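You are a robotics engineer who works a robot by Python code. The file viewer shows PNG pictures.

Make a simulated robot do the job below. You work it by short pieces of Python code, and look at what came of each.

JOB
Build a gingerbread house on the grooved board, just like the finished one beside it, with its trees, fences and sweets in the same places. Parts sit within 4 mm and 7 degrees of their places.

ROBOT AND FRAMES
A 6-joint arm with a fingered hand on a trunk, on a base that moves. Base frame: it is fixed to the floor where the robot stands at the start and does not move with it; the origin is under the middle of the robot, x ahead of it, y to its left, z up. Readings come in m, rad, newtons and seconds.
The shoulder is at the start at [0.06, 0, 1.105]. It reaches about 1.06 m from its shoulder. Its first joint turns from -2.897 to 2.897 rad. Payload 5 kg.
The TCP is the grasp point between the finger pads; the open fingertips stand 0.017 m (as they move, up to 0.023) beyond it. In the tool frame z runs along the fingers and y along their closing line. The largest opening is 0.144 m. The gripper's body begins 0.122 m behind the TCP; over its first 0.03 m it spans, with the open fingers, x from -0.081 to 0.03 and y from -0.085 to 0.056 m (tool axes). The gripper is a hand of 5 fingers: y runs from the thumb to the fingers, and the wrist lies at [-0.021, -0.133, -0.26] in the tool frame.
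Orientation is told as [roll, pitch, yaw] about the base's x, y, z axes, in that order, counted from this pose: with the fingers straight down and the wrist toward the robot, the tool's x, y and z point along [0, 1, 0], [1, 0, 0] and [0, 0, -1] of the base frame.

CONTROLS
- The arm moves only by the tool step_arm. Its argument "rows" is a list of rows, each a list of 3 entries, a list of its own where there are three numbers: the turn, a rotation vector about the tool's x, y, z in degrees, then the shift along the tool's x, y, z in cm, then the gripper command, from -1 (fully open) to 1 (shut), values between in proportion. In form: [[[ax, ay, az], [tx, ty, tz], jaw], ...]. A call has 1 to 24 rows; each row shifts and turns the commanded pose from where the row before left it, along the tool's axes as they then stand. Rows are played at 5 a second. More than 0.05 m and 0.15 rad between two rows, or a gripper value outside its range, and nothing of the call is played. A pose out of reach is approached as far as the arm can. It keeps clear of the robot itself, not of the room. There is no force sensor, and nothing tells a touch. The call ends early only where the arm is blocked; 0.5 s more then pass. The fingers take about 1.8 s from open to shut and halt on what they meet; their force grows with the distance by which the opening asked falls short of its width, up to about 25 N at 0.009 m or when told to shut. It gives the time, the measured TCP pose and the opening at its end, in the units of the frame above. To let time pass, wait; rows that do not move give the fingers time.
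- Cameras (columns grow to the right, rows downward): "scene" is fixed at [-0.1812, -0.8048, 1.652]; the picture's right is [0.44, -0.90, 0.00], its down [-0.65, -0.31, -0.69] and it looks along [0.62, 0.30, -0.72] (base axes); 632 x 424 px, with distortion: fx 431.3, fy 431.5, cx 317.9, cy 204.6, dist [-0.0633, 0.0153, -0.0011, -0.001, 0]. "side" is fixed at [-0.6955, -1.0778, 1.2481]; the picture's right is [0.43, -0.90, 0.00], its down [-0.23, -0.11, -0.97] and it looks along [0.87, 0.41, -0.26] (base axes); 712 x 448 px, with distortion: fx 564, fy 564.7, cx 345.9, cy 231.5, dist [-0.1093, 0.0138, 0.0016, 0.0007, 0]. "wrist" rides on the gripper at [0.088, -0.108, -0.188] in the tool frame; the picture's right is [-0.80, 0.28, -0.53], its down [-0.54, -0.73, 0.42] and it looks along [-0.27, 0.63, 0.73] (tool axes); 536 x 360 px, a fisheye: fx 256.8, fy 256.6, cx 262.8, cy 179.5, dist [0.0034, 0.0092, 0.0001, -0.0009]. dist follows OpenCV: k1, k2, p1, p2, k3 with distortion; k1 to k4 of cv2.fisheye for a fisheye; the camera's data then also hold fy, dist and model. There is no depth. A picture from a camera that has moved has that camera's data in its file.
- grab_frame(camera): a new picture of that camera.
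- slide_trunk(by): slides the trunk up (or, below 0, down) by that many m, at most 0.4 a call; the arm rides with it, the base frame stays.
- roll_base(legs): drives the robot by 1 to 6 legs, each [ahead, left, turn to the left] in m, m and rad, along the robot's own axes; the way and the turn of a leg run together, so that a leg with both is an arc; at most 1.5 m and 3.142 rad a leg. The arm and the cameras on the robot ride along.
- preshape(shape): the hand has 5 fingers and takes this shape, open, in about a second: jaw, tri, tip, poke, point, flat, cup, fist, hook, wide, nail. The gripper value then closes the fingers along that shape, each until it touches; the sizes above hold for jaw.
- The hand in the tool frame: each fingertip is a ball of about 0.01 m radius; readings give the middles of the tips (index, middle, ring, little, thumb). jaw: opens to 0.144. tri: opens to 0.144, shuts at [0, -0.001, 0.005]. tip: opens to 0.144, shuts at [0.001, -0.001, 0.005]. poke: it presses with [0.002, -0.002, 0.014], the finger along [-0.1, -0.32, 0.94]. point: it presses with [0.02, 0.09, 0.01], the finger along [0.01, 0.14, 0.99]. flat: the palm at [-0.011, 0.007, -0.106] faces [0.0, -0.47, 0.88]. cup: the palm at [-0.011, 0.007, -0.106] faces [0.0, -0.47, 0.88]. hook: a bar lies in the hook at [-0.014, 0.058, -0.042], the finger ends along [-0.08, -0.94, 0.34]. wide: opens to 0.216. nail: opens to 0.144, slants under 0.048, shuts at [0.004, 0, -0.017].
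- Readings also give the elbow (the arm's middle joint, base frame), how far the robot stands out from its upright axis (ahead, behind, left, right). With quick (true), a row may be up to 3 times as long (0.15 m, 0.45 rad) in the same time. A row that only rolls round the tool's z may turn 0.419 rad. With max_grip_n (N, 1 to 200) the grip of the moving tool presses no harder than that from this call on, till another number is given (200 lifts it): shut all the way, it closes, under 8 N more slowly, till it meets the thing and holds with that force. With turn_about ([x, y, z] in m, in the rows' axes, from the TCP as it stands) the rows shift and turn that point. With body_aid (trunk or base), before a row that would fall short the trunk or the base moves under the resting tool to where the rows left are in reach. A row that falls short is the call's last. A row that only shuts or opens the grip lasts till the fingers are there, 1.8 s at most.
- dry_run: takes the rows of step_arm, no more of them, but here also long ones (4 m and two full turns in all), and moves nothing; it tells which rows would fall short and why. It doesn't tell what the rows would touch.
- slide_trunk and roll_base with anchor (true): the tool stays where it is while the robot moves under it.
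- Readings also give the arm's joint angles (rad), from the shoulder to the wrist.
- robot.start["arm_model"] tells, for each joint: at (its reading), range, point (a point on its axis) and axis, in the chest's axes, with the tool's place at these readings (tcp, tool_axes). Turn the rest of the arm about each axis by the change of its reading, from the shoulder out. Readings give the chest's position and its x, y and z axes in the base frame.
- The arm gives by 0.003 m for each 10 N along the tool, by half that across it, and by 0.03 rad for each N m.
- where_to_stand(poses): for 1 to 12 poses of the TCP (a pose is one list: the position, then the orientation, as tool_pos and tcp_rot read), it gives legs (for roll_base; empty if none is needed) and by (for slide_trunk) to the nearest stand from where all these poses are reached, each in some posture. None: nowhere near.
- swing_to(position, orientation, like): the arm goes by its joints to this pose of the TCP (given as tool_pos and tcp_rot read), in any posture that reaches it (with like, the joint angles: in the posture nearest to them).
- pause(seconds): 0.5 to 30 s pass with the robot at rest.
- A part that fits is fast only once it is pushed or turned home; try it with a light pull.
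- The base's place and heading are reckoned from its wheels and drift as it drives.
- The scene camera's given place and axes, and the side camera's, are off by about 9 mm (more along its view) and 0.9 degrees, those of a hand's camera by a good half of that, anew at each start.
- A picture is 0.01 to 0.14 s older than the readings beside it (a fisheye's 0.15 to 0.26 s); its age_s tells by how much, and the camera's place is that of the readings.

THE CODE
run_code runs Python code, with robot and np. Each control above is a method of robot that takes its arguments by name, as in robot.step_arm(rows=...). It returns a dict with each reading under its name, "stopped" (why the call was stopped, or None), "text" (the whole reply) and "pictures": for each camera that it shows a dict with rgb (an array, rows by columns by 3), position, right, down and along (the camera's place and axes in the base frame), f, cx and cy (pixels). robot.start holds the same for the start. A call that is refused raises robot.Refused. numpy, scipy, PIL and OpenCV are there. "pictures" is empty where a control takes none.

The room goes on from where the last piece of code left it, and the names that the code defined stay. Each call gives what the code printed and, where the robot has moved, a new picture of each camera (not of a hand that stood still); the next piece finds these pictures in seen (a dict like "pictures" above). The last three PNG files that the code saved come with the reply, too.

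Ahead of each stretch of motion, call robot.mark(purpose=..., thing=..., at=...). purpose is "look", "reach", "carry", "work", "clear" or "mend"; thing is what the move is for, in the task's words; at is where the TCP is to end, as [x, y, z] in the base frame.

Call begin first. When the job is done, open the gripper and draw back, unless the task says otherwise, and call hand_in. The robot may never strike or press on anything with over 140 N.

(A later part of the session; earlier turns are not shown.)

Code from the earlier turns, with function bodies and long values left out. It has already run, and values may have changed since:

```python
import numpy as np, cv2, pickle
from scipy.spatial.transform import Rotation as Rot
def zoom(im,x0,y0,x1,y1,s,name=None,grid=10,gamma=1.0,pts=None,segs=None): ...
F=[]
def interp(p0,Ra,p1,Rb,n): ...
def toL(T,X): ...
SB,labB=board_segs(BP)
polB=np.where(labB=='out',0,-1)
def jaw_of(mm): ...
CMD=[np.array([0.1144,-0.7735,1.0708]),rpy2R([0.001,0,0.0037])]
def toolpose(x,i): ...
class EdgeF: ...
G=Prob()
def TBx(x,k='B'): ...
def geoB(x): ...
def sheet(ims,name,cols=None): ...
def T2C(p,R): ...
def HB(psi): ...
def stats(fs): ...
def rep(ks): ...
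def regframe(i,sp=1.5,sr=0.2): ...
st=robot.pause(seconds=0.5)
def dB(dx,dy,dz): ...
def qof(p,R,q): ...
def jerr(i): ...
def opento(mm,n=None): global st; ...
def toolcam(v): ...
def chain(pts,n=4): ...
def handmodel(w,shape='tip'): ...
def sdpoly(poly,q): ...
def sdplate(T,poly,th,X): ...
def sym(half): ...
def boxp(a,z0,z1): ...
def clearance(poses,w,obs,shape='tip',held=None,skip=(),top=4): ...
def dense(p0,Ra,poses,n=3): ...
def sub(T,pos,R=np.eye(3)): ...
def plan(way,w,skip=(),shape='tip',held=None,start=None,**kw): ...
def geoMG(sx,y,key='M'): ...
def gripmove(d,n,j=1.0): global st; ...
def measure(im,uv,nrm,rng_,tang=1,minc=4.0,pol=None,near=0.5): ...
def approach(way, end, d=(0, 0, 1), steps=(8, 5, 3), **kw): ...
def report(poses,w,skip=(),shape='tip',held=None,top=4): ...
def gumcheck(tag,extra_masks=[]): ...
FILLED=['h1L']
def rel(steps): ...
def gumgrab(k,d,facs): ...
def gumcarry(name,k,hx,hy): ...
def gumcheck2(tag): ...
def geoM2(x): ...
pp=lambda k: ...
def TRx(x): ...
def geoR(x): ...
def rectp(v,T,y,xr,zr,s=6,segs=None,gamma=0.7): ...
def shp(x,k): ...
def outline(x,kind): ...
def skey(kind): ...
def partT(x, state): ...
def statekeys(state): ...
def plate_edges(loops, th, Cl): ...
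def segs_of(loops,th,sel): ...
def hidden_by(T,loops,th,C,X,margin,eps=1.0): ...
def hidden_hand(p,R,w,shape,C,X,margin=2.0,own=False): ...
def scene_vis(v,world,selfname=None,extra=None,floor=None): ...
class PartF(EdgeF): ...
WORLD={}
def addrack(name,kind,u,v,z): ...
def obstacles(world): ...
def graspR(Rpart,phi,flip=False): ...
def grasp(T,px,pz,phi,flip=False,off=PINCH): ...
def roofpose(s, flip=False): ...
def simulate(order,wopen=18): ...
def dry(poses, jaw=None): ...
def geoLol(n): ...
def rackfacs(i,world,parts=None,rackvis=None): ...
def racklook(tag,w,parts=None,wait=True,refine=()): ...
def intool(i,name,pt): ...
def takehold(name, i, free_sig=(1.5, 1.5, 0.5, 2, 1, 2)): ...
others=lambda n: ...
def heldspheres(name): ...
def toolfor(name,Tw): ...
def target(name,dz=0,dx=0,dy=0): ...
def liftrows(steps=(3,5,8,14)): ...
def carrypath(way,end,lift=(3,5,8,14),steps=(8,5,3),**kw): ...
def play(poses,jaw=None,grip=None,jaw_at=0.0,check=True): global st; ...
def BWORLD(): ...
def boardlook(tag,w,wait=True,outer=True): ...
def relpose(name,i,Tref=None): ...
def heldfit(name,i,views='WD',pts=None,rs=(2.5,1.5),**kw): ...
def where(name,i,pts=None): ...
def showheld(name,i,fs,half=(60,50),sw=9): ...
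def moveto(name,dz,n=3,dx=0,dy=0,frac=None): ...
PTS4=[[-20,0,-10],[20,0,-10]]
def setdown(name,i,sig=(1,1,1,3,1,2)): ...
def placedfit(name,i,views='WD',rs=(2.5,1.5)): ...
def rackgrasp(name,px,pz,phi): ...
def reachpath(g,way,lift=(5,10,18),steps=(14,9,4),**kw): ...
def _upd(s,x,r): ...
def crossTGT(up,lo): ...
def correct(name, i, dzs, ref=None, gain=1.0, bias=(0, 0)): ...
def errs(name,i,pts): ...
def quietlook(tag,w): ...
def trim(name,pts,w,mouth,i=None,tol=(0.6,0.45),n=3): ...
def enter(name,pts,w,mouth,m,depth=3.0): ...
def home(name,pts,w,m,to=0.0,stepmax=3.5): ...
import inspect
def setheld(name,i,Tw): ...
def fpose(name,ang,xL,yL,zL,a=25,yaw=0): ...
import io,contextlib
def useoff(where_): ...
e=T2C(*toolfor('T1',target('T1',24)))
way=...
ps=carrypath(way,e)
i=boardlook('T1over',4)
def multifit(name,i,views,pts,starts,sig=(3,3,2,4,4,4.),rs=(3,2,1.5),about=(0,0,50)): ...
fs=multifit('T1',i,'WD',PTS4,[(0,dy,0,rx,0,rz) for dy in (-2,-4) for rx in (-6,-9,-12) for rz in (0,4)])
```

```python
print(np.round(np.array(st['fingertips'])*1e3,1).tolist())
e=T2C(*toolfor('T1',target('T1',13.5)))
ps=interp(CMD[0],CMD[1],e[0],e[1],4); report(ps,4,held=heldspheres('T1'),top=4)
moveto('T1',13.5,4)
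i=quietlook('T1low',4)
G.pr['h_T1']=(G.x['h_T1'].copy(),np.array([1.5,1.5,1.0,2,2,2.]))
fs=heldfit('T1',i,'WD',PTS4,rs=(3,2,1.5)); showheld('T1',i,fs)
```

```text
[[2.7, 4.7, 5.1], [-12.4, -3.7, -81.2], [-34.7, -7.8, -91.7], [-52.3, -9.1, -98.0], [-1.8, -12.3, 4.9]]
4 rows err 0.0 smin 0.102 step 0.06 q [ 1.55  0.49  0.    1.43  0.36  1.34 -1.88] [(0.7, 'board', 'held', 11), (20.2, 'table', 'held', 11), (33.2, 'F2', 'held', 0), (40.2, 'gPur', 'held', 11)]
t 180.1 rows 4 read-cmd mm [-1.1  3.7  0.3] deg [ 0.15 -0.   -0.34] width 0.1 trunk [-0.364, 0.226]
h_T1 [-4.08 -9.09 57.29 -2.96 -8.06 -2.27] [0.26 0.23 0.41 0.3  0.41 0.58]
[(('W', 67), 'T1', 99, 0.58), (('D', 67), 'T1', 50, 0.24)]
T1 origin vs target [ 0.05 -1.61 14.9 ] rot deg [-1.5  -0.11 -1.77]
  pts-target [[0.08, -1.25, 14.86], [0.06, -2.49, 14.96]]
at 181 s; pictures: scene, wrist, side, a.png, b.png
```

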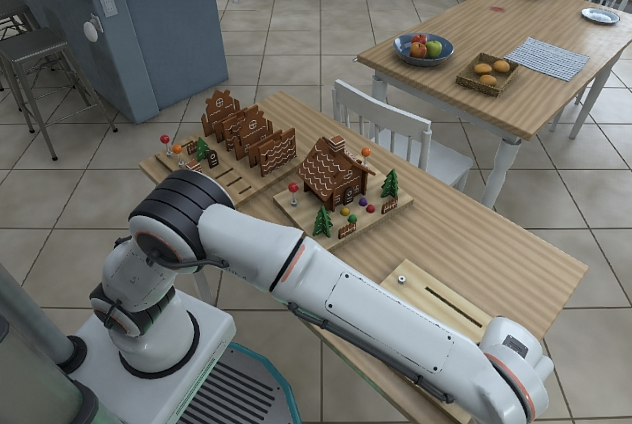

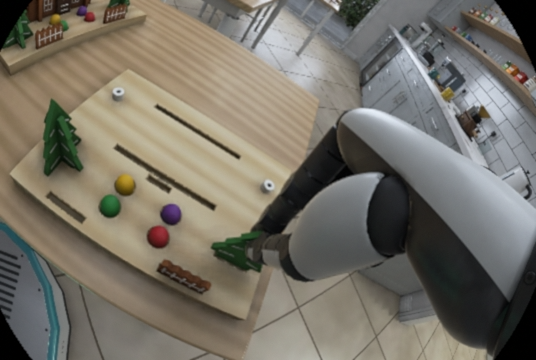

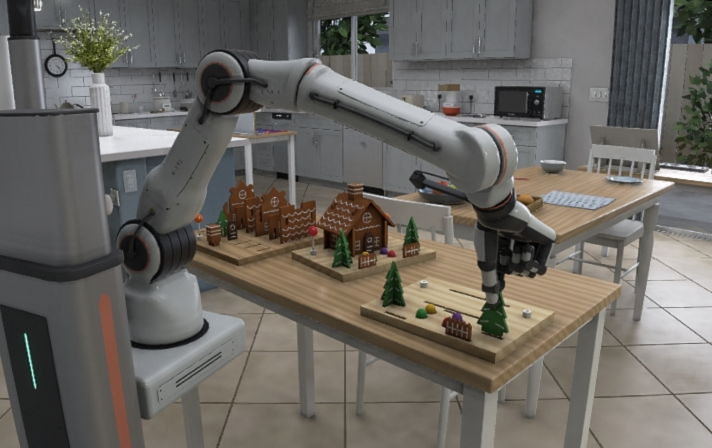

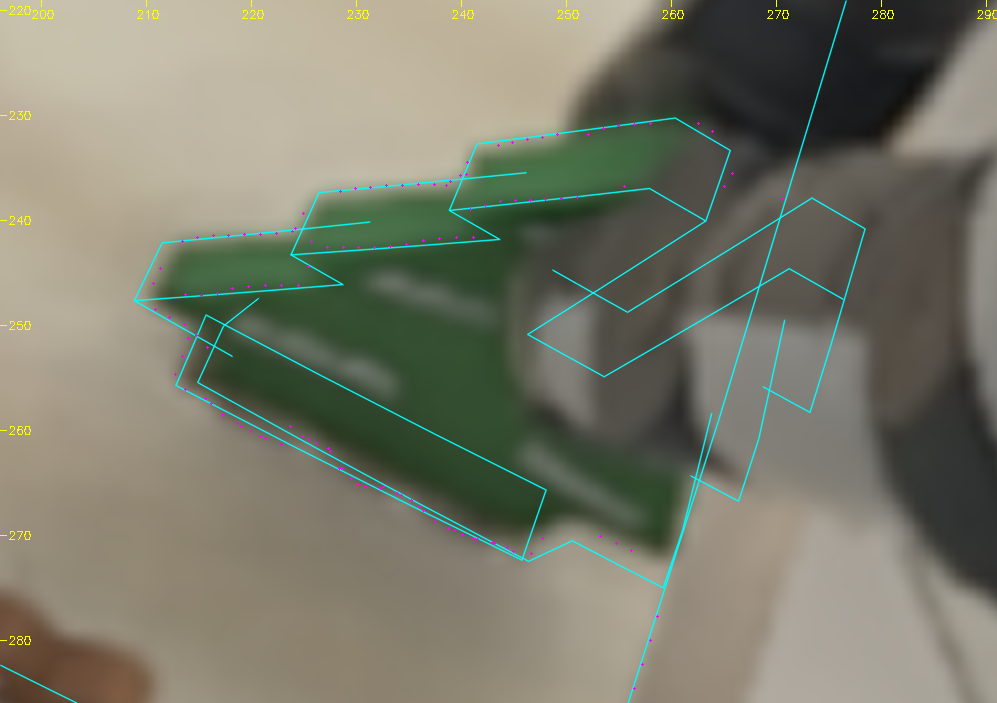

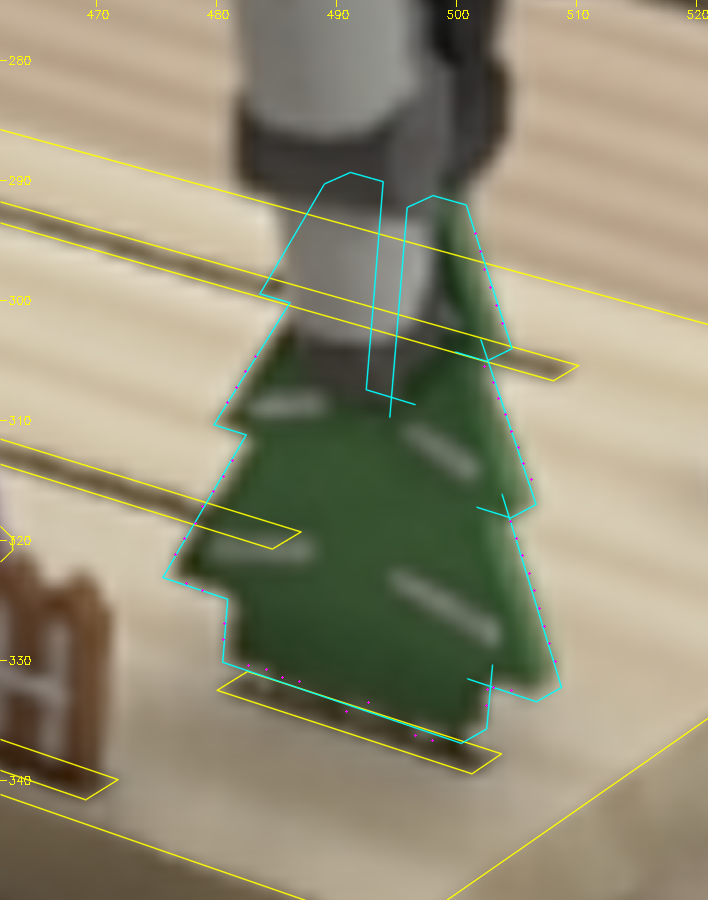

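```python
import cv2
def heldfit(name,i,views='WD',pts=None,rs=(2.5,1.5),fl=1.0,**kw):
    W=BWORLD(); fs=[PartF((c,i),name,W,floor=G.x['B'][2]*1e-3+fl*1e-3,**kw) for c in views]; k=WORLD[name][1][1]
    G.solve(fs,free=[k],rs=rs); rep([k]); stats(fs); where(name,i,pts); return fs
def creep(i0,i1,boxes,cam='wrist'):
    out=[]
    for (x0,y0,x1,y1) in boxes:
        a=np.asarray(F[i0][cam],np.float32).mean(2); b=np.asarray(F[i1][cam],np.float32).mean(2)
        M=np.array([[1,0,x0],[0,1,y0]],np.float32)
        try:
            cc,M=cv2.findTransformECC(a[y0:y1,x0:x1].copy(),b,M,cv2.MOTION_TRANSLATION,(3,60,1e-5),None,1); out.append((round(float(M[0,2]-x0),2),round(float(M[1,2]-y0),2),round(cc,3)))
        except Exception as ex: out.append(None)
    print('creep px',out)
creep(66,67,[(228,240,244,253),(222,247,238,260),(245,260,259,270),(232,232,248,243)])
G.x['h_T1']=np.array([-3.53,-7.56,57.57,-1.66,-7.63,-0.53]); G.pr['h_T1']=(G.x['h_T1'].copy(),np.array([.7,.7,.5,.7,.7,.7]))
fs=heldfit('T1',i,'WD',PTS4,rs=(1.5,1.2),fl=8)
```

```text
creep px [(0.16, 0.33, 0.968), (-0.03, 0.57, 0.923), (-0.11, 0.17, 0.904), (-0.04, 0.19, 0.998)]
h_T1 [-3.76 -8.06 57.66 -2.18 -7.85 -0.5 ] [0.22 0.24 0.33 0.32 0.34 0.44]
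[(('W', 67), 'T1', 75, 0.34), (('D', 67), 'T1', 41, 0.16)]
T1 origin vs target [-0.29 -0.56 14.59] rot deg [-0.61  0.07 -0.07]
  pts-target [[-0.3, -0.65, 14.61], [-0.3, -0.69, 14.56]]
at 181 s; pictures: none, as the robot has not moved
```

```python
def look2(name,pts,w,fl=8,views='WD',sig=(.7,.7,.5,.7,.7,.7),tag=None,rs=(1.5,1.2)):
    i=quietlook(tag or name+'l',w); k=WORLD[name][1][1]; G.pr[k]=(G.x[k].copy(),np.array(sig,float))
    with contextlib.redirect_stdout(io.StringIO()): fs=heldfit(name,i,views,pts,rs=rs,fl=fl)
    E=errs(name,i,pts); T,d,r=relpose(name,i)
    print(i,name,'err',np.round(E,2).tolist(),'rot',np.round(r,1),'h',np.round(G.x[k],1),[(f.v[0],len(f.res(G.x)),round(float(np.sqrt(np.mean(f.res(G.x)**2))*f.sig),2)) for f in fs if len(f.res(G.x))]); F[i]['hf']=fs
    return i,E.mean(0)
rel([(0.25,0.6,-2.0),(0.25,0.6,-3.2)])
i,m=look2('T1',PTS4,4,fl=6); showheld('T1',i,F[i]['hf'])
```

```text
t 181.5 rows 2 read-cmd mm [-1.2  1.9 -0.1] deg [ 0.13  0.12 -0.23] width 0.1 trunk [-0.364, 0.226]
68 T1 err [[0.64, -0.73, 11.06], [0.64, -0.81, 11.18]] rot [-0.8 -0.2 -0.1] h [-3.9 -8.2 57.6 -2.3 -8.  -0.6] [('W', 75, 0.34), ('D', 40, 0.13)]
at 182 s; pictures: scene, wrist, side, a.png, b.png
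```

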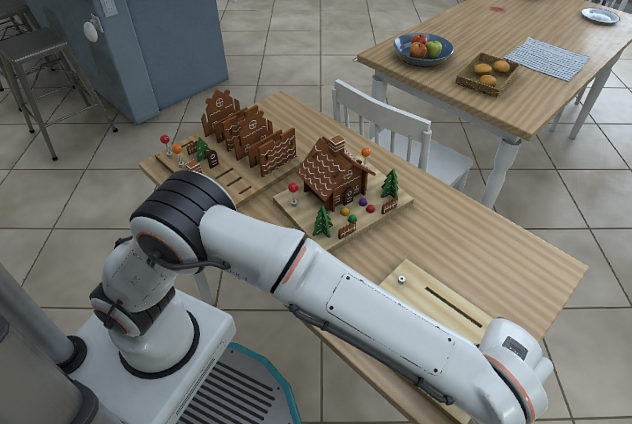

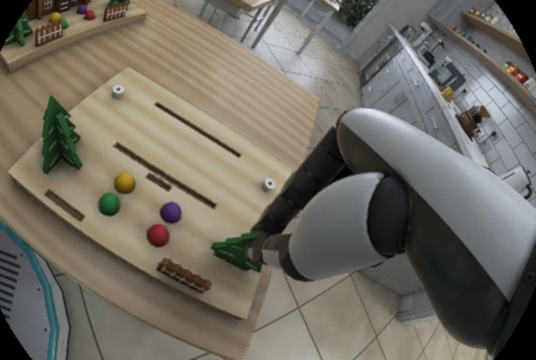

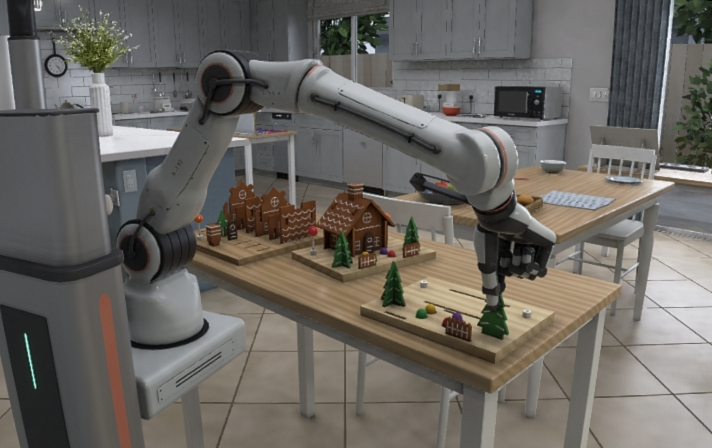

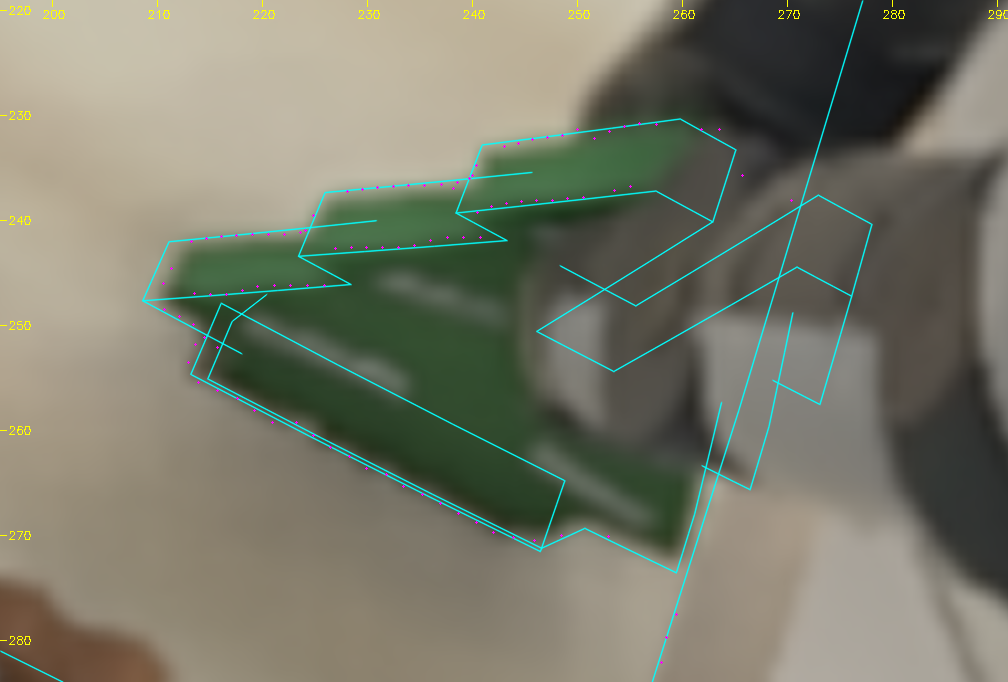

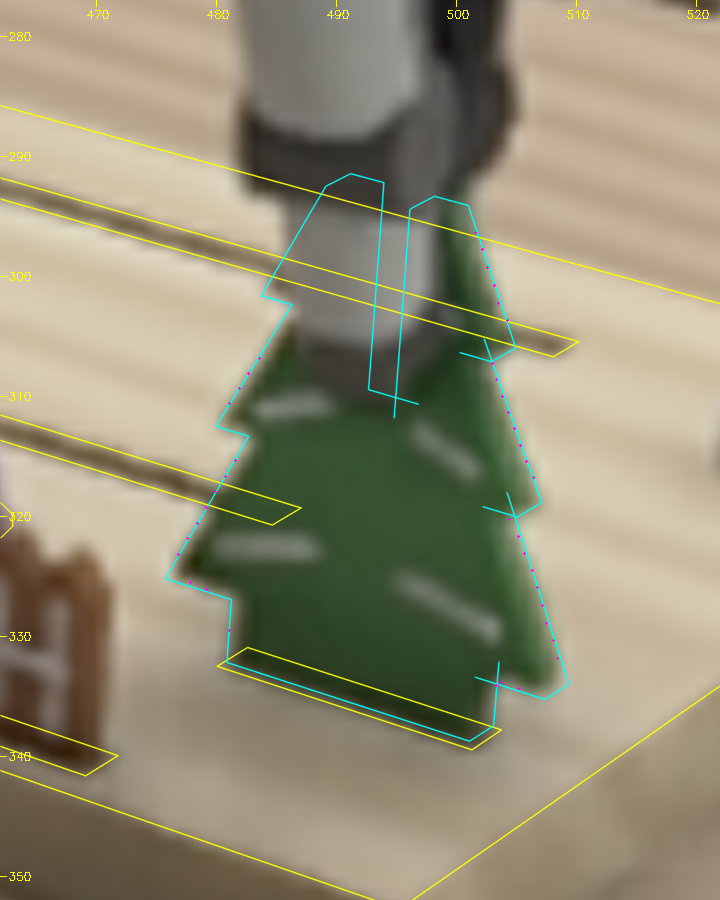

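```python
rel([(-0.45,0.7,-0.2)])
i,m=look2('T1',PTS4,4,fl=6)
if abs(m[0])<0.55 and abs(m[1])<0.4:
    rel([(-0.5*m[0],-0.5*m[1],z) for z in (-1.3,-2.6,-3.8)])
    i,m=look2('T1',PTS4,4,fl=3,sig=(1,1,.7,1.5,1.5,1))
showheld('T1',i,F[i]['hf'])
```

```text
t 182.2 rows 1 read-cmd mm [-1.9  1.8  0.2] deg [ 0.13  0.12 -0.23] width 0.1 trunk [-0.364, 0.226]
69 T1 err [[0.68, -0.73, 11.02], [0.68, -0.83, 11.2]] rot [-0.7 -0.2 -0.1] h [-3.9 -8.2 57.6 -2.3 -8.1 -0.6] [('W', 76, 0.34), ('D', 40, 0.11)]
at 183 s; pictures: scene, wrist, side, a.png, b.png
```

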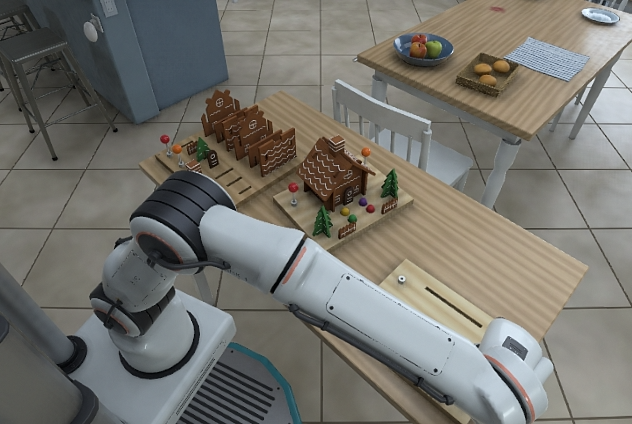

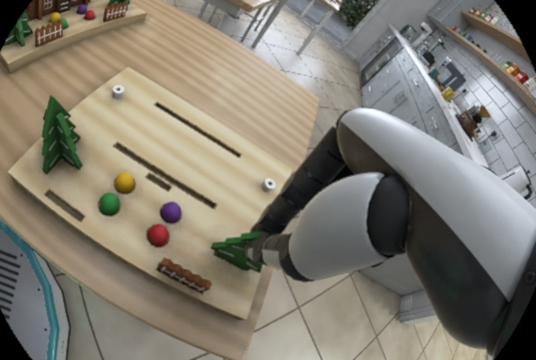

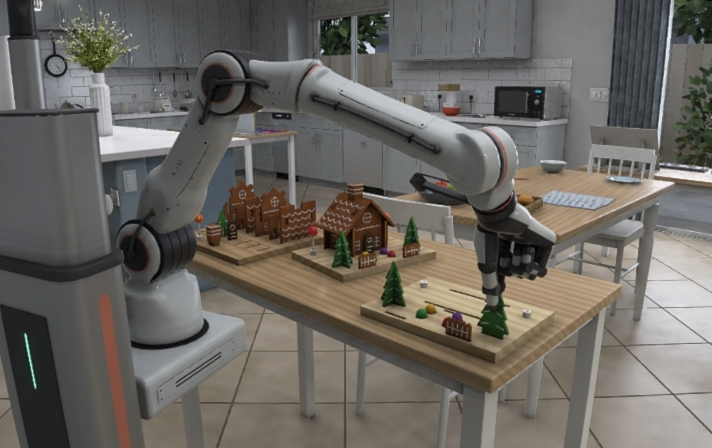

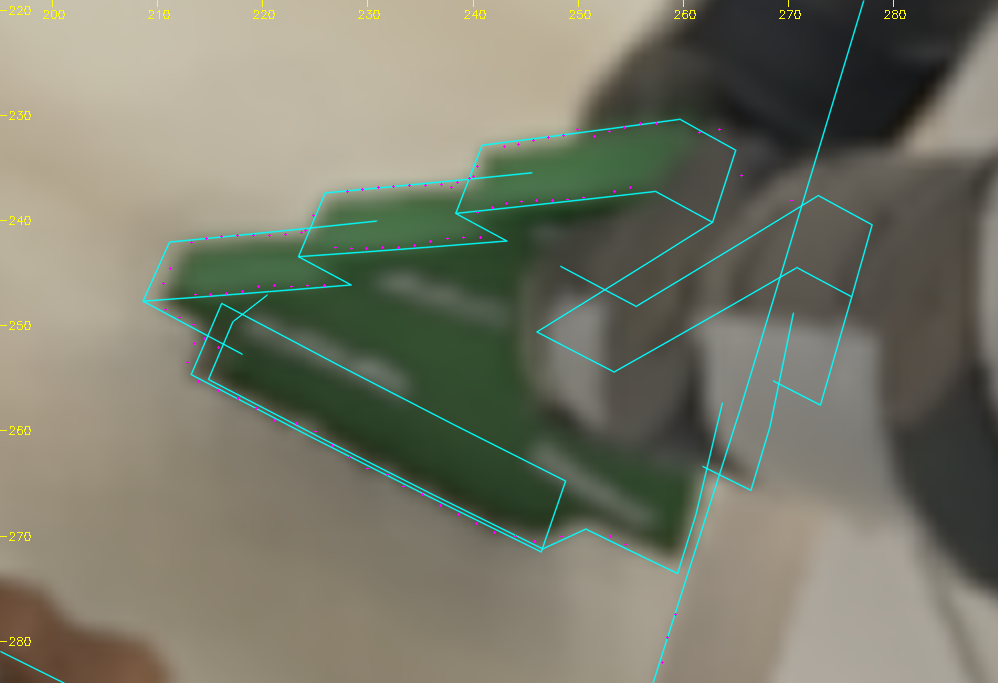

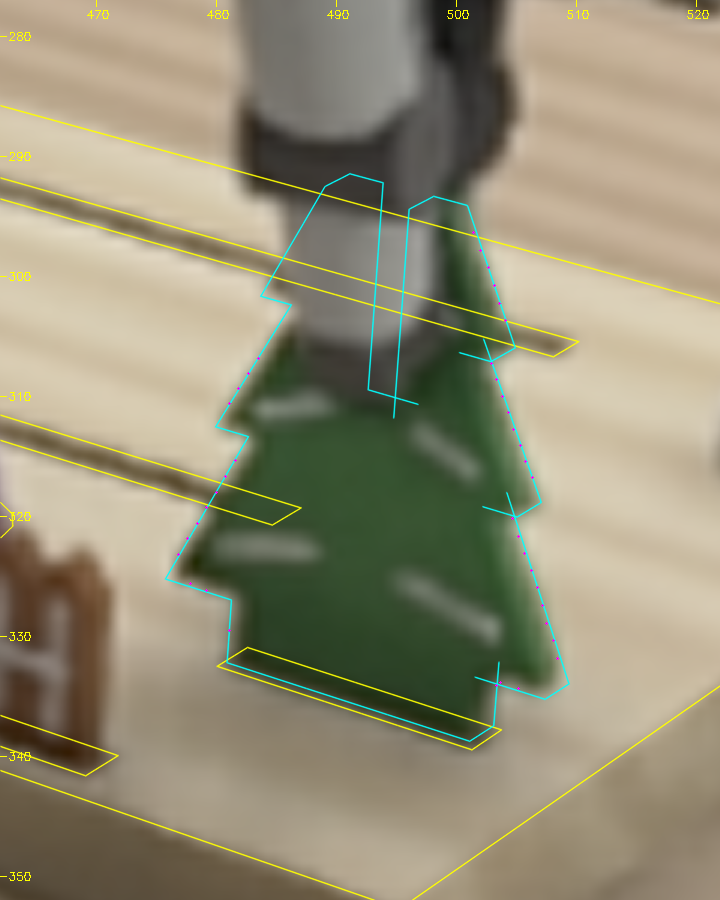

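```python
rel([(-0.55,0.75,-0.1)])
i,m=look2('T1',PTS4,4,fl=6)
if abs(m[0])<0.55 and abs(m[1])<0.4:
    rel([(-0.5*m[0],-0.5*m[1],z) for z in (-1.3,-2.6,-3.8)])
    i,m=look2('T1',PTS4,4,fl=3,sig=(1,1,.7,1.5,1.5,1))
showheld('T1',i,F[i]['hf'])
```

```text
t 183.3 rows 1 read-cmd mm [-1.2  2.3  0.1] deg [ 0.13  0.12 -0.23] width 0.1 trunk [-0.364, 0.226]
70 T1 err [[-0.21, 1.2, 11.18], [-0.21, 1.08, 11.38]] rot [-0.7 -0.3 -0.2] h [-3.9 -8.2 57.5 -2.2 -8.2 -0.6] [('W', 76, 0.4), ('D', 40, 0.12)]
at 184 s; pictures: scene, wrist, side, a.png, b.png
```

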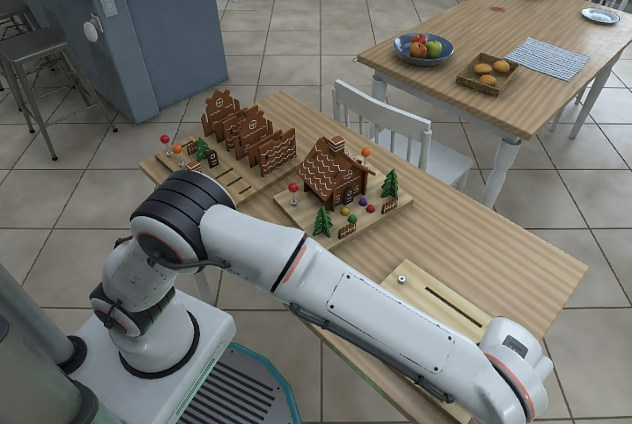

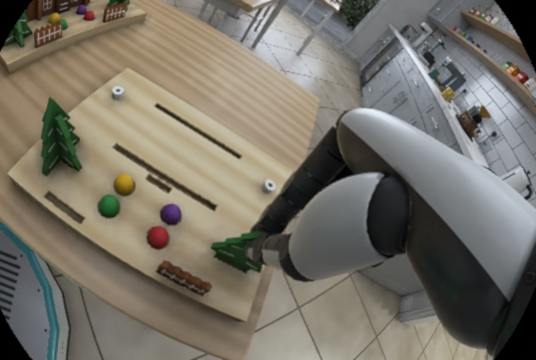

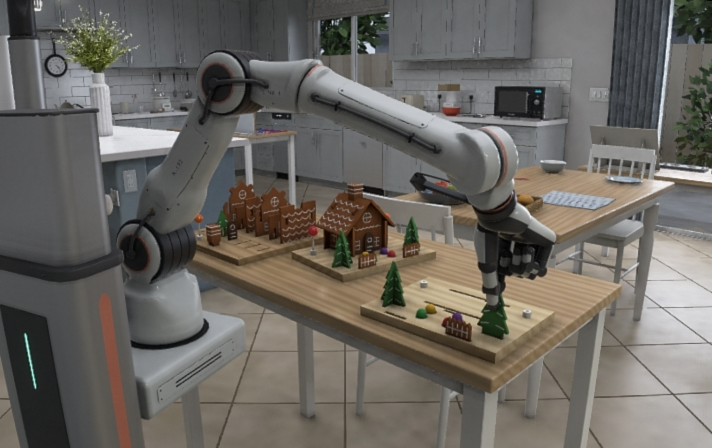

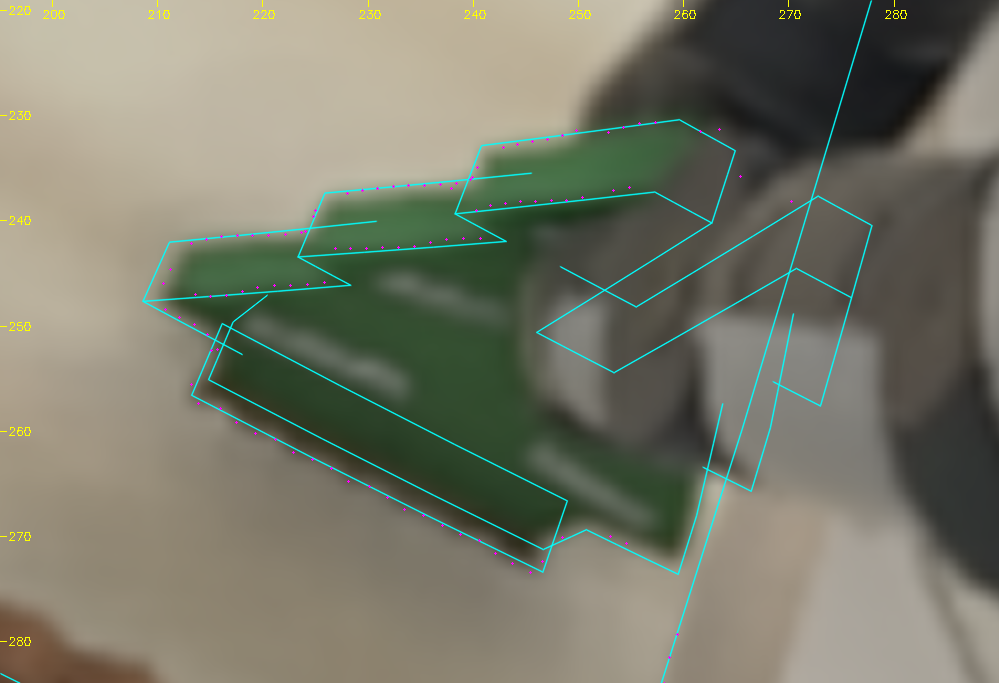

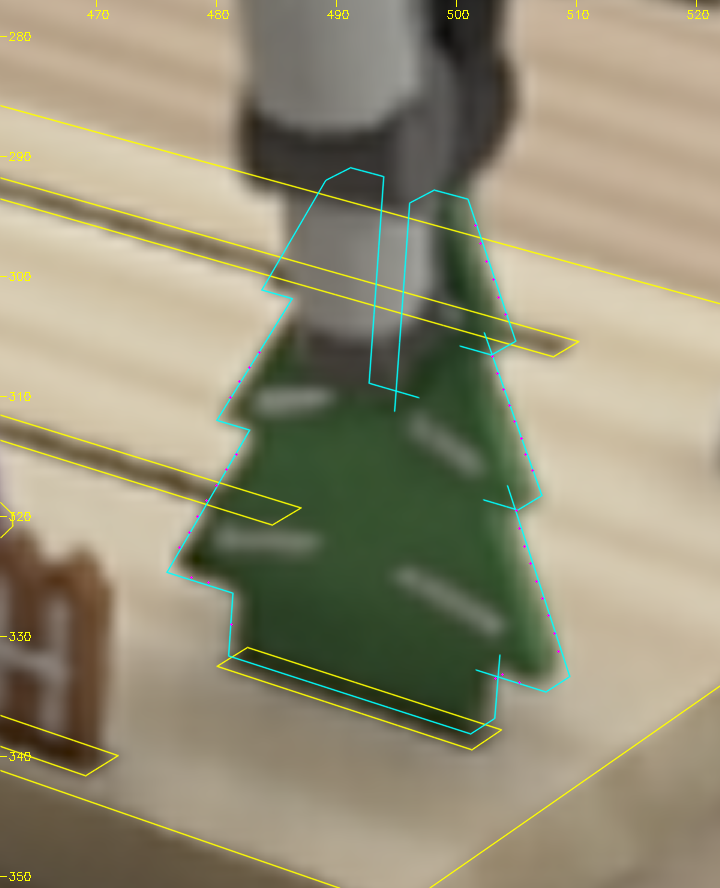

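```python
rel([(0.15,-1.05,-0.3),(0.15,-1.05,-1.4),(0.15,-1.05,-2.8),(0.15,-1.05,-3.9)])
i,m=look2('T1',PTS4,4,fl=3,sig=(1,1,.7,1.5,1.5,1))
showheld('T1',i,F[i]['hf'])
```

```text
t 184.9 rows 4 read-cmd mm [-0.6  3.9 -1.7] deg [ 0.13  0.12 -0.23] width 0.1 trunk [-0.364, 0.226]
71 T1 err [[-0.07, -0.08, 7.15], [-0.07, -0.36, 7.34]] rot [-0.8 -0.3 -0.4] h [-4.1 -8.3 57.5 -2.3 -8.2 -0.9] [('W', 73, 0.31), ('D', 39, 0.21)]
at 185 s; pictures: scene, wrist, side, a.png, b.png
```

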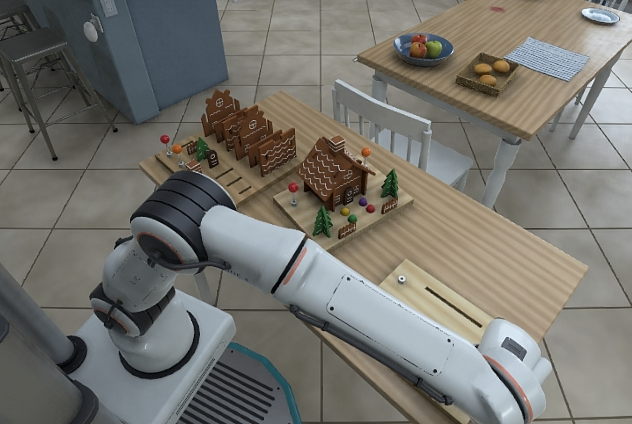

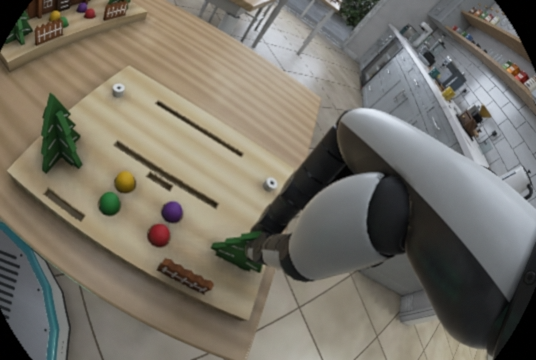

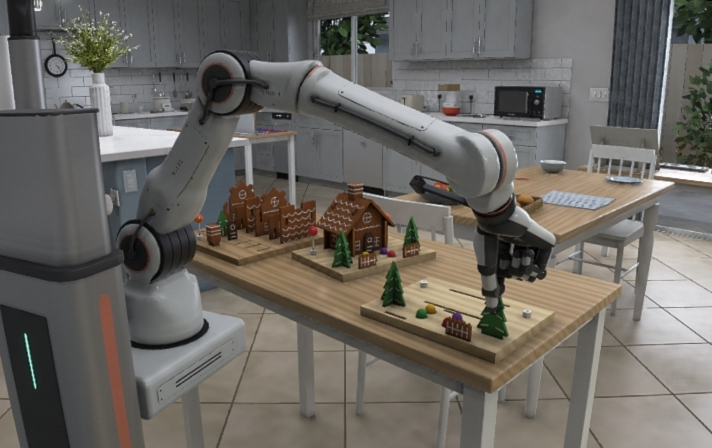

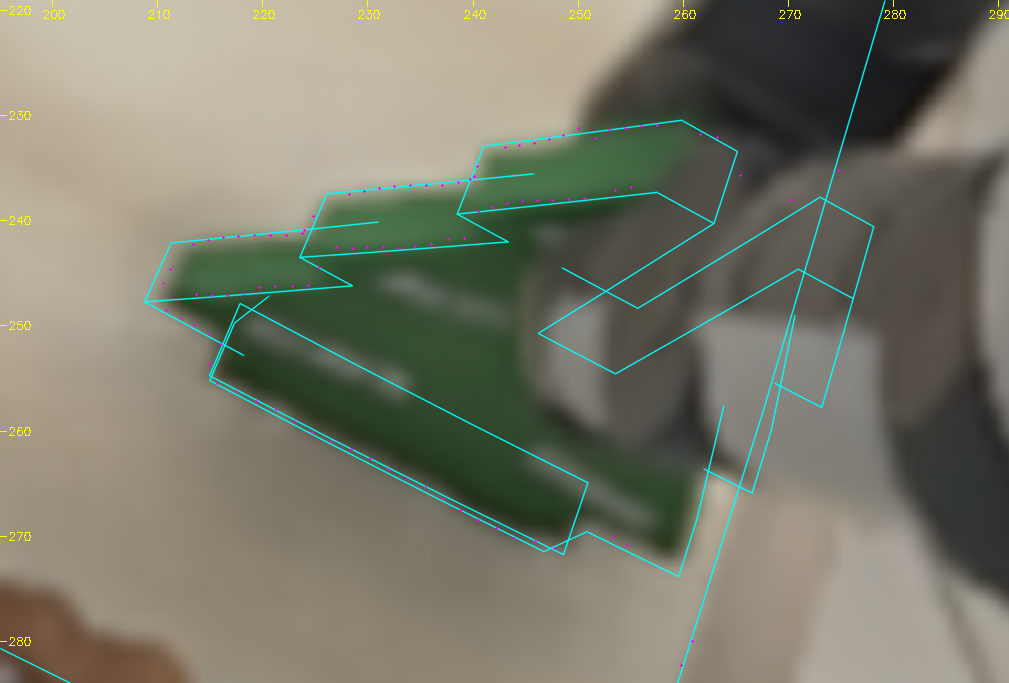

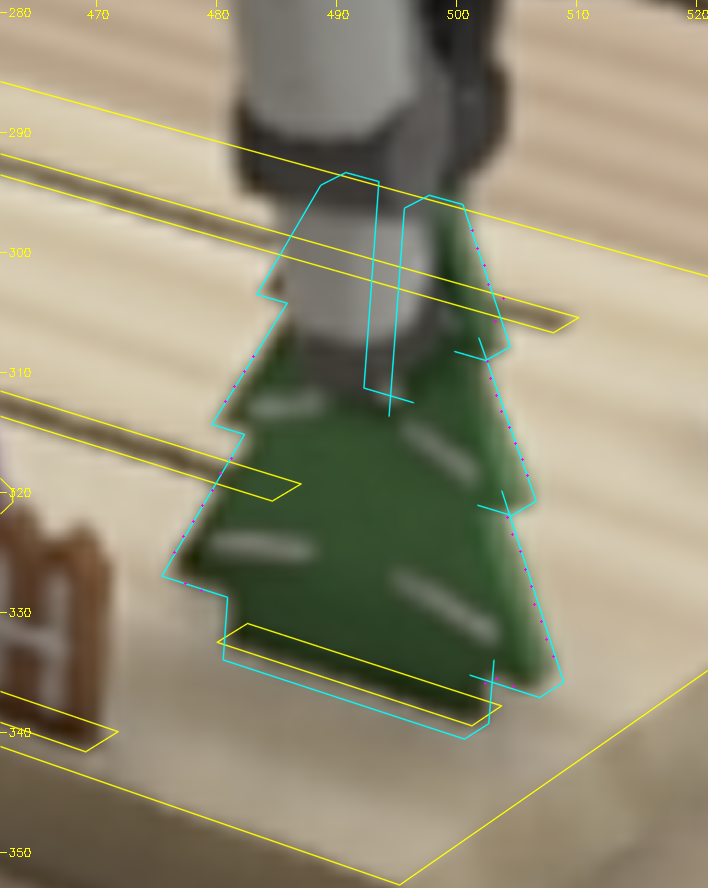

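```python
rel([(0.0,0.15,z) for z in (-2.8,-5.4,-7.1)])
i,m=look2('T1',PTS4,4,fl=3,sig=(1,1,.7,1.5,1.5,1))
if m[2]<2:
    setdown('T1',i); FILLED.append('tR')
    robot.mark(purpose='clear',thing='right tree, lower half',at=list(CMD[0]+dB(0,-3,0)))
    play([(CMD[0]+dB(0,-1,0),CMD[1]),(CMD[0]+dB(0,-3,0),CMD[1])],jaw=jaw_of(20))
    i=quietlook('T1rel',20); fs=placedfit('T1',i); showheld('T1',i,fs)
```

```text
t 186.2 rows 3 read-cmd mm [-1.5  2.6 -0. ] deg [ 0.13  0.12 -0.34] width 0.1 trunk [-0.364, 0.226]
72 T1 err [[0.14, -0.24, 0.4], [0.14, -0.58, 0.62]] rot [-1.  -0.3 -0.5] h [-4.2 -8.5 57.6 -2.6 -8.2 -1. ] [('W', 64, 0.24), ('D', 34, 0.11)]
t 187.5 rows 2 read-cmd mm [ 0.6  2.7 -1.4] deg [ 0.13 -0.06 -0.22] width 17.4 trunk [-0.364, 0.226]
b_T1 [110.8  -62.09   1.51  -3.85   0.23   0.81] [0.46 0.63 0.78 0.81 0.66 1.36]
[(('W', 73), 'T1', 26, 0.57), (('D', 73), 'T1', 22, 0.91)]
T1 origin vs target [-1.2  -2.09  1.51] rot deg [-3.85  0.23  0.81]
at 188 s; pictures: scene, wrist, side, a.png, b.png
```

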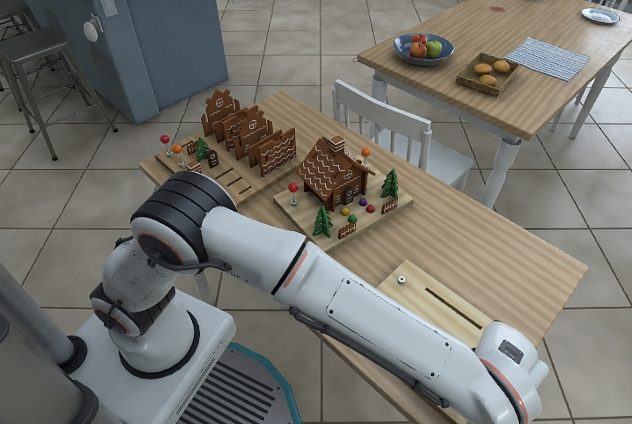

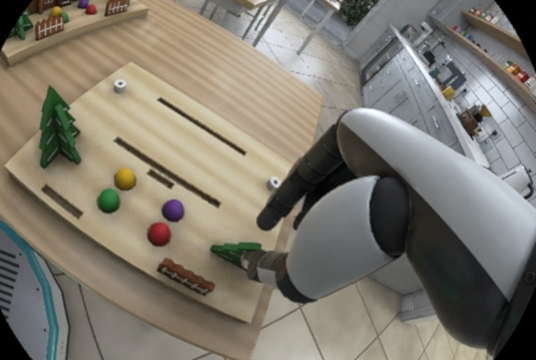

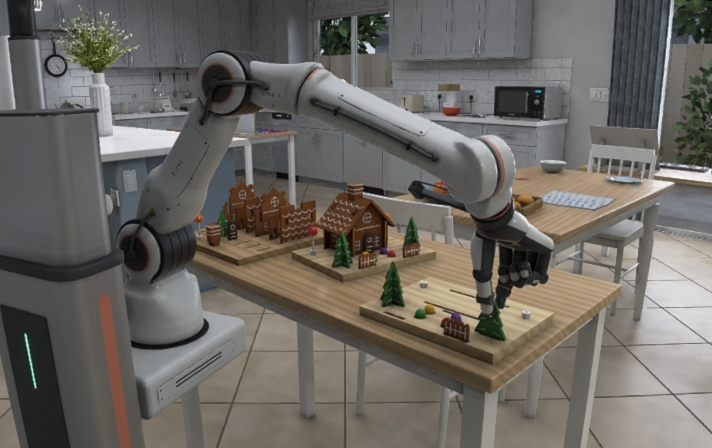

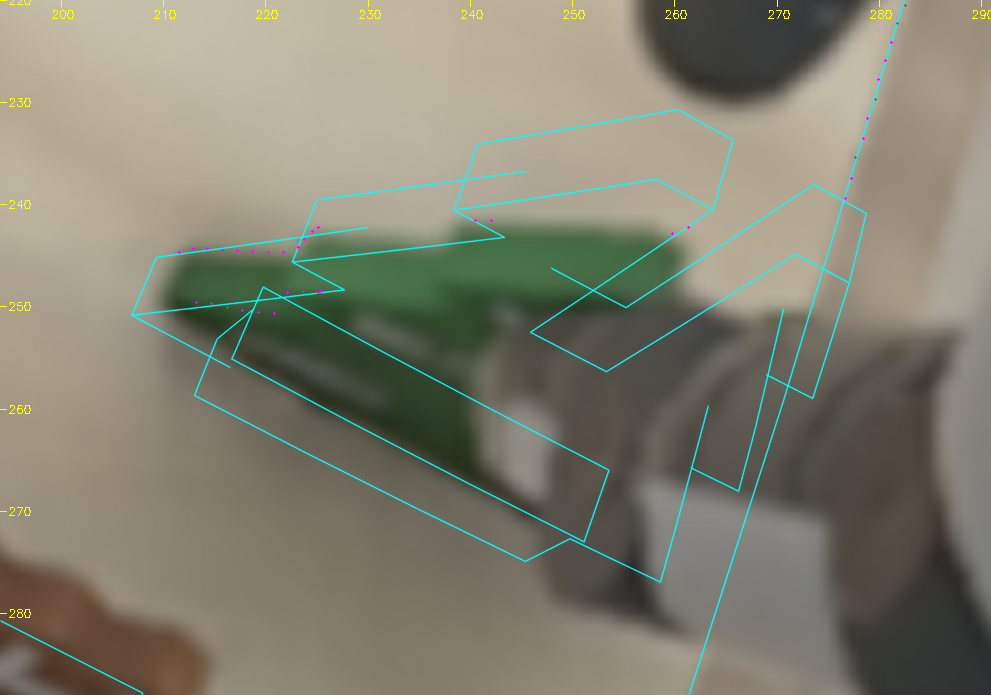

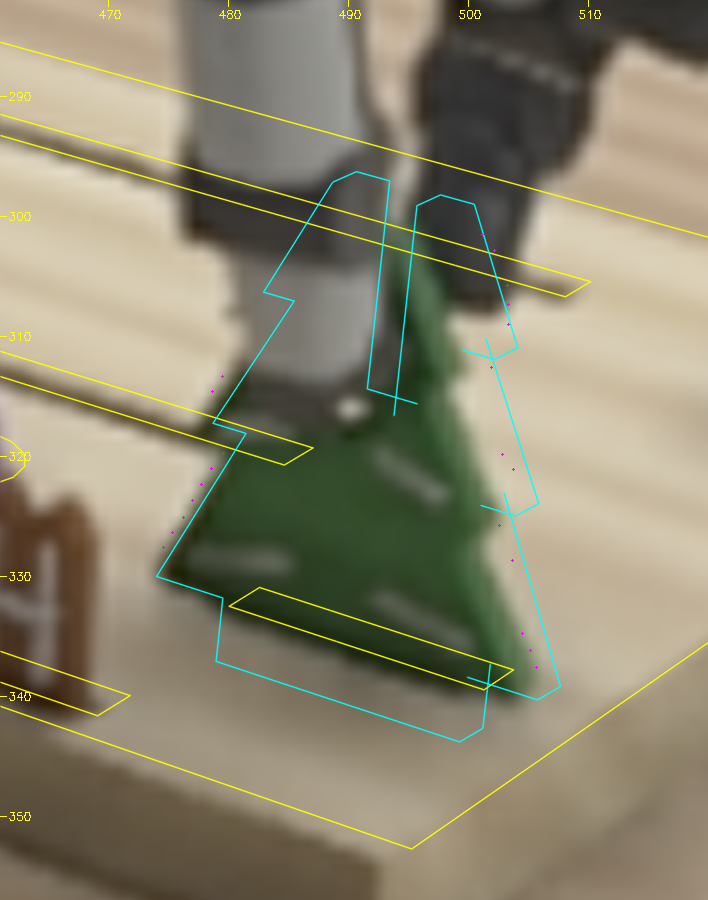

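```python
print(G.x['w72'],G.x['w73']); print(np.round(np.array(st['fingertips'])*1e3,1).tolist(), st['width'])
a=zoom(F[72]['side'],350,250,570,380,4,gamma=0.8); b=zoom(F[73]['side'],350,250,570,380,4,gamma=0.8)
sheet([a,b],'a.png',1)
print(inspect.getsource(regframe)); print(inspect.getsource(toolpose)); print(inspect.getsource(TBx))
```

```text
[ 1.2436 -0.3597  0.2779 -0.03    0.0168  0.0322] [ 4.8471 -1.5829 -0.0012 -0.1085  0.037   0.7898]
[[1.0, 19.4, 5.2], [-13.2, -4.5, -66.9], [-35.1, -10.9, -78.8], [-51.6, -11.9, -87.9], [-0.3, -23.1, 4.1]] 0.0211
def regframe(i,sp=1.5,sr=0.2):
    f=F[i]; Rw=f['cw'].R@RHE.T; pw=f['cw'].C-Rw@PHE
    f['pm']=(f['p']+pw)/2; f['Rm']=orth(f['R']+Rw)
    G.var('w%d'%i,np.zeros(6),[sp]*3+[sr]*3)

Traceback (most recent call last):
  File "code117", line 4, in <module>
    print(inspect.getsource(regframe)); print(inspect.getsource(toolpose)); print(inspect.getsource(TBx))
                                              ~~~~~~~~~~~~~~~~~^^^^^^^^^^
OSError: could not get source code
at 188 s; pictures: a.png
```

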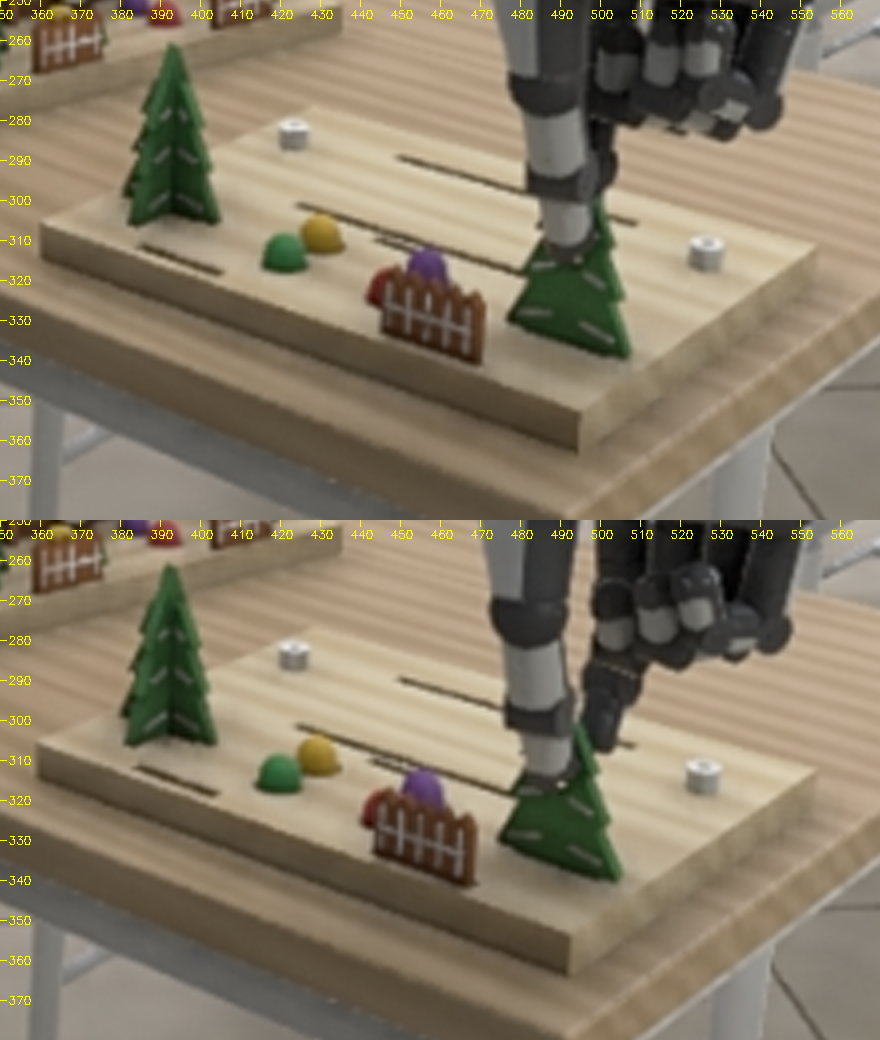

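```python
Bold=G.x['B'].copy(); print(Bold,G.pr['B'])
def refitboard(i,wprior=None,sigB=(4,4,0.05,2)):
    W=BWORLD(); G.pr['B']=(G.x['B'].copy(),np.array(sigB,float))
    fs=[EdgeF((c,i),['B','bd'],geoB,scene_vis((c,i),W,None,lambda X,uv,idx:~np.isin(labB[idx],FILLED)),pol=polB,name='board') for c in 'WDS']
    return fs
# first: how do the fixed cameras see the board before the slip (bias reference), and after
for k in (72,73):
    G.x['B']=Bold.copy(); fs=refitboard(k)[1:]; G.solve(fs,free=['B'],rs=(4,3,2,1.5),it=2); print(k,np.round(G.x['B']-Bold,2)); stats(fs)
Bfix=G.x['B'].copy()
# wrist camera with the hand's pose taken from the readings' usual bias
G.x['B']=Bfix.copy(); wm=np.mean([G.x['w%d'%k] for k in range(66,73)],0); print('w mean',np.round(wm,2),np.round(np.std([G.x['w%d'%k] for k in range(66,73)],0),2))
G.x['w73']=wm.copy(); G.pr['w73']=(wm.copy(),np.array([.7,.7,.7,.03,.03,.03]))
fs=refitboard(73); G.solve(fs,free=['B','w73'],rs=(3,2,1.5),it=2); stats(fs); print(np.round(G.x['B']-Bold,2),np.round(G.x['w73'],2))
```

```text
[ 316.2898 -827.7958  820.9397  -18.0178] (array([ 316.8258, -829.923 ,  816.8542,  -18.45  ]), array([20., 20., 20.,  3.]))
72 [ 0.13  0.13 -0.02 -0.03]
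[(('D', 72), 'board', 284, 0.25), (('S', 72), 'board', 249, 0.54)]
73 [-2.76  0.87 -0.02 -0.81]
[(('D', 73), 'board', 278, 0.29), (('S', 73), 'board', 248, 0.52)]
w mean [ 1.02 -0.1   0.3  -0.03  0.03  0.01] [0.27 0.47 0.51 0.01 0.02 0.02]
[(('W', 73), 'board', 657, 0.16), (('D', 73), 'board', 274, 0.29), (('S', 73), 'board', 253, 0.53)]
[-2.74  0.86 -0.03 -0.84] [ 0.88  0.26 -0.15 -0.03  0.04  0.01]
at 188 s; pictures: none, as the robot has not moved
```

```python
i=73; best=[]
for rx in (6,9,12):
    G.x['b_T1']=np.array([112,-61,0.5,rx,0,0.]); G.pr['b_T1']=(G.x['b_T1'].copy(),np.array([1,1,1,3,1.5,2.]))
    fs=placedfit('T1',i,rs=(3,2,1.5)); best.append((sum(np.sum(np.exp(-(f.res(G.x)*f.sig)**2/0.32)) for f in fs),G.x['b_T1'].copy(),fs))
best.sort(key=lambda b:-b[0]); G.x['b_T1']=best[0][1]; fs=best[0][2]; showheld('T1',i,fs)
T=partT(G.x,WORLD['T1'][1]); p,R=toolpose(G.x,i)
for nm,k in (('index',0),('thumb',4)): print(nm,np.round(toL(T,p+R@np.array(st['fingertips'][k])),1))
for j in range(65,73):
    p,R=toolpose(G.x,j); v=G.x['h_T1']; print(j,np.round(np.array(F[j]['st']['fingertips'])[[0,4]]*1e3,1).tolist())
print(G.x['h_T1'])
```

```text
b_T1 [111.46 -60.9    1.12   6.59   0.02  -0.64] [0.38 0.43 0.58 0.36 0.52 0.87]
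[(('W', 73), 'T1', 59, 0.41), (('D', 73), 'T1', 32, 0.13)]
T1 origin vs target [-0.54 -0.9   1.12] rot deg [ 6.59  0.02 -0.64]
b_T1 [111.45 -60.86   1.13   6.64  -0.    -0.6 ] [0.38 0.43 0.59 0.37 0.52 0.88]
[(('W', 73), 'T1', 60, 0.41), (('D', 73), 'T1', 32, 0.13)]
T1 origin vs target [-0.55 -0.86  1.13] rot deg [ 6.64 -0.   -0.6 ]
b_T1 [111.91 -60.6    1.8   12.57   1.67   0.47] [0.35 0.49 0.56 0.65 0.76 0.87]
[(('W', 73), 'T1', 26, 0.86), (('D', 73), 'T1', 28, 0.42)]
T1 origin vs target [-0.09 -0.6   1.8 ] rot deg [12.57  1.67  0.47]
index [-2.1 35.4 47.5]
thumb [ 0.1 -6.8 51.9]
65 [[2.9, 9.0, 6.5], [1.0, -12.4, 3.4]]
66 [[2.7, 4.7, 5.1], [-1.8, -12.3, 4.9]]
67 [[2.6, 3.5, 5.8], [-1.1, -10.7, 5.9]]
68 [[2.6, 3.5, 5.8], [-1.1, -10.7, 5.9]]
69 [[2.6, 3.5, 5.8], [-1.1, -10.7, 5.9]]
70 [[2.6, 3.5, 5.8], [-1.1, -10.7, 5.9]]
71 [[2.1, 4.0, 4.6], [-1.1, -10.7, 5.9]]
72 [[2.5, 4.4, 6.0], [-1.1, -10.7, 5.9]]
[-4.1507 -8.4905 57.6408 -2.5533 -8.212  -0.9633]
at 188 s; pictures: a.png, b.png
```

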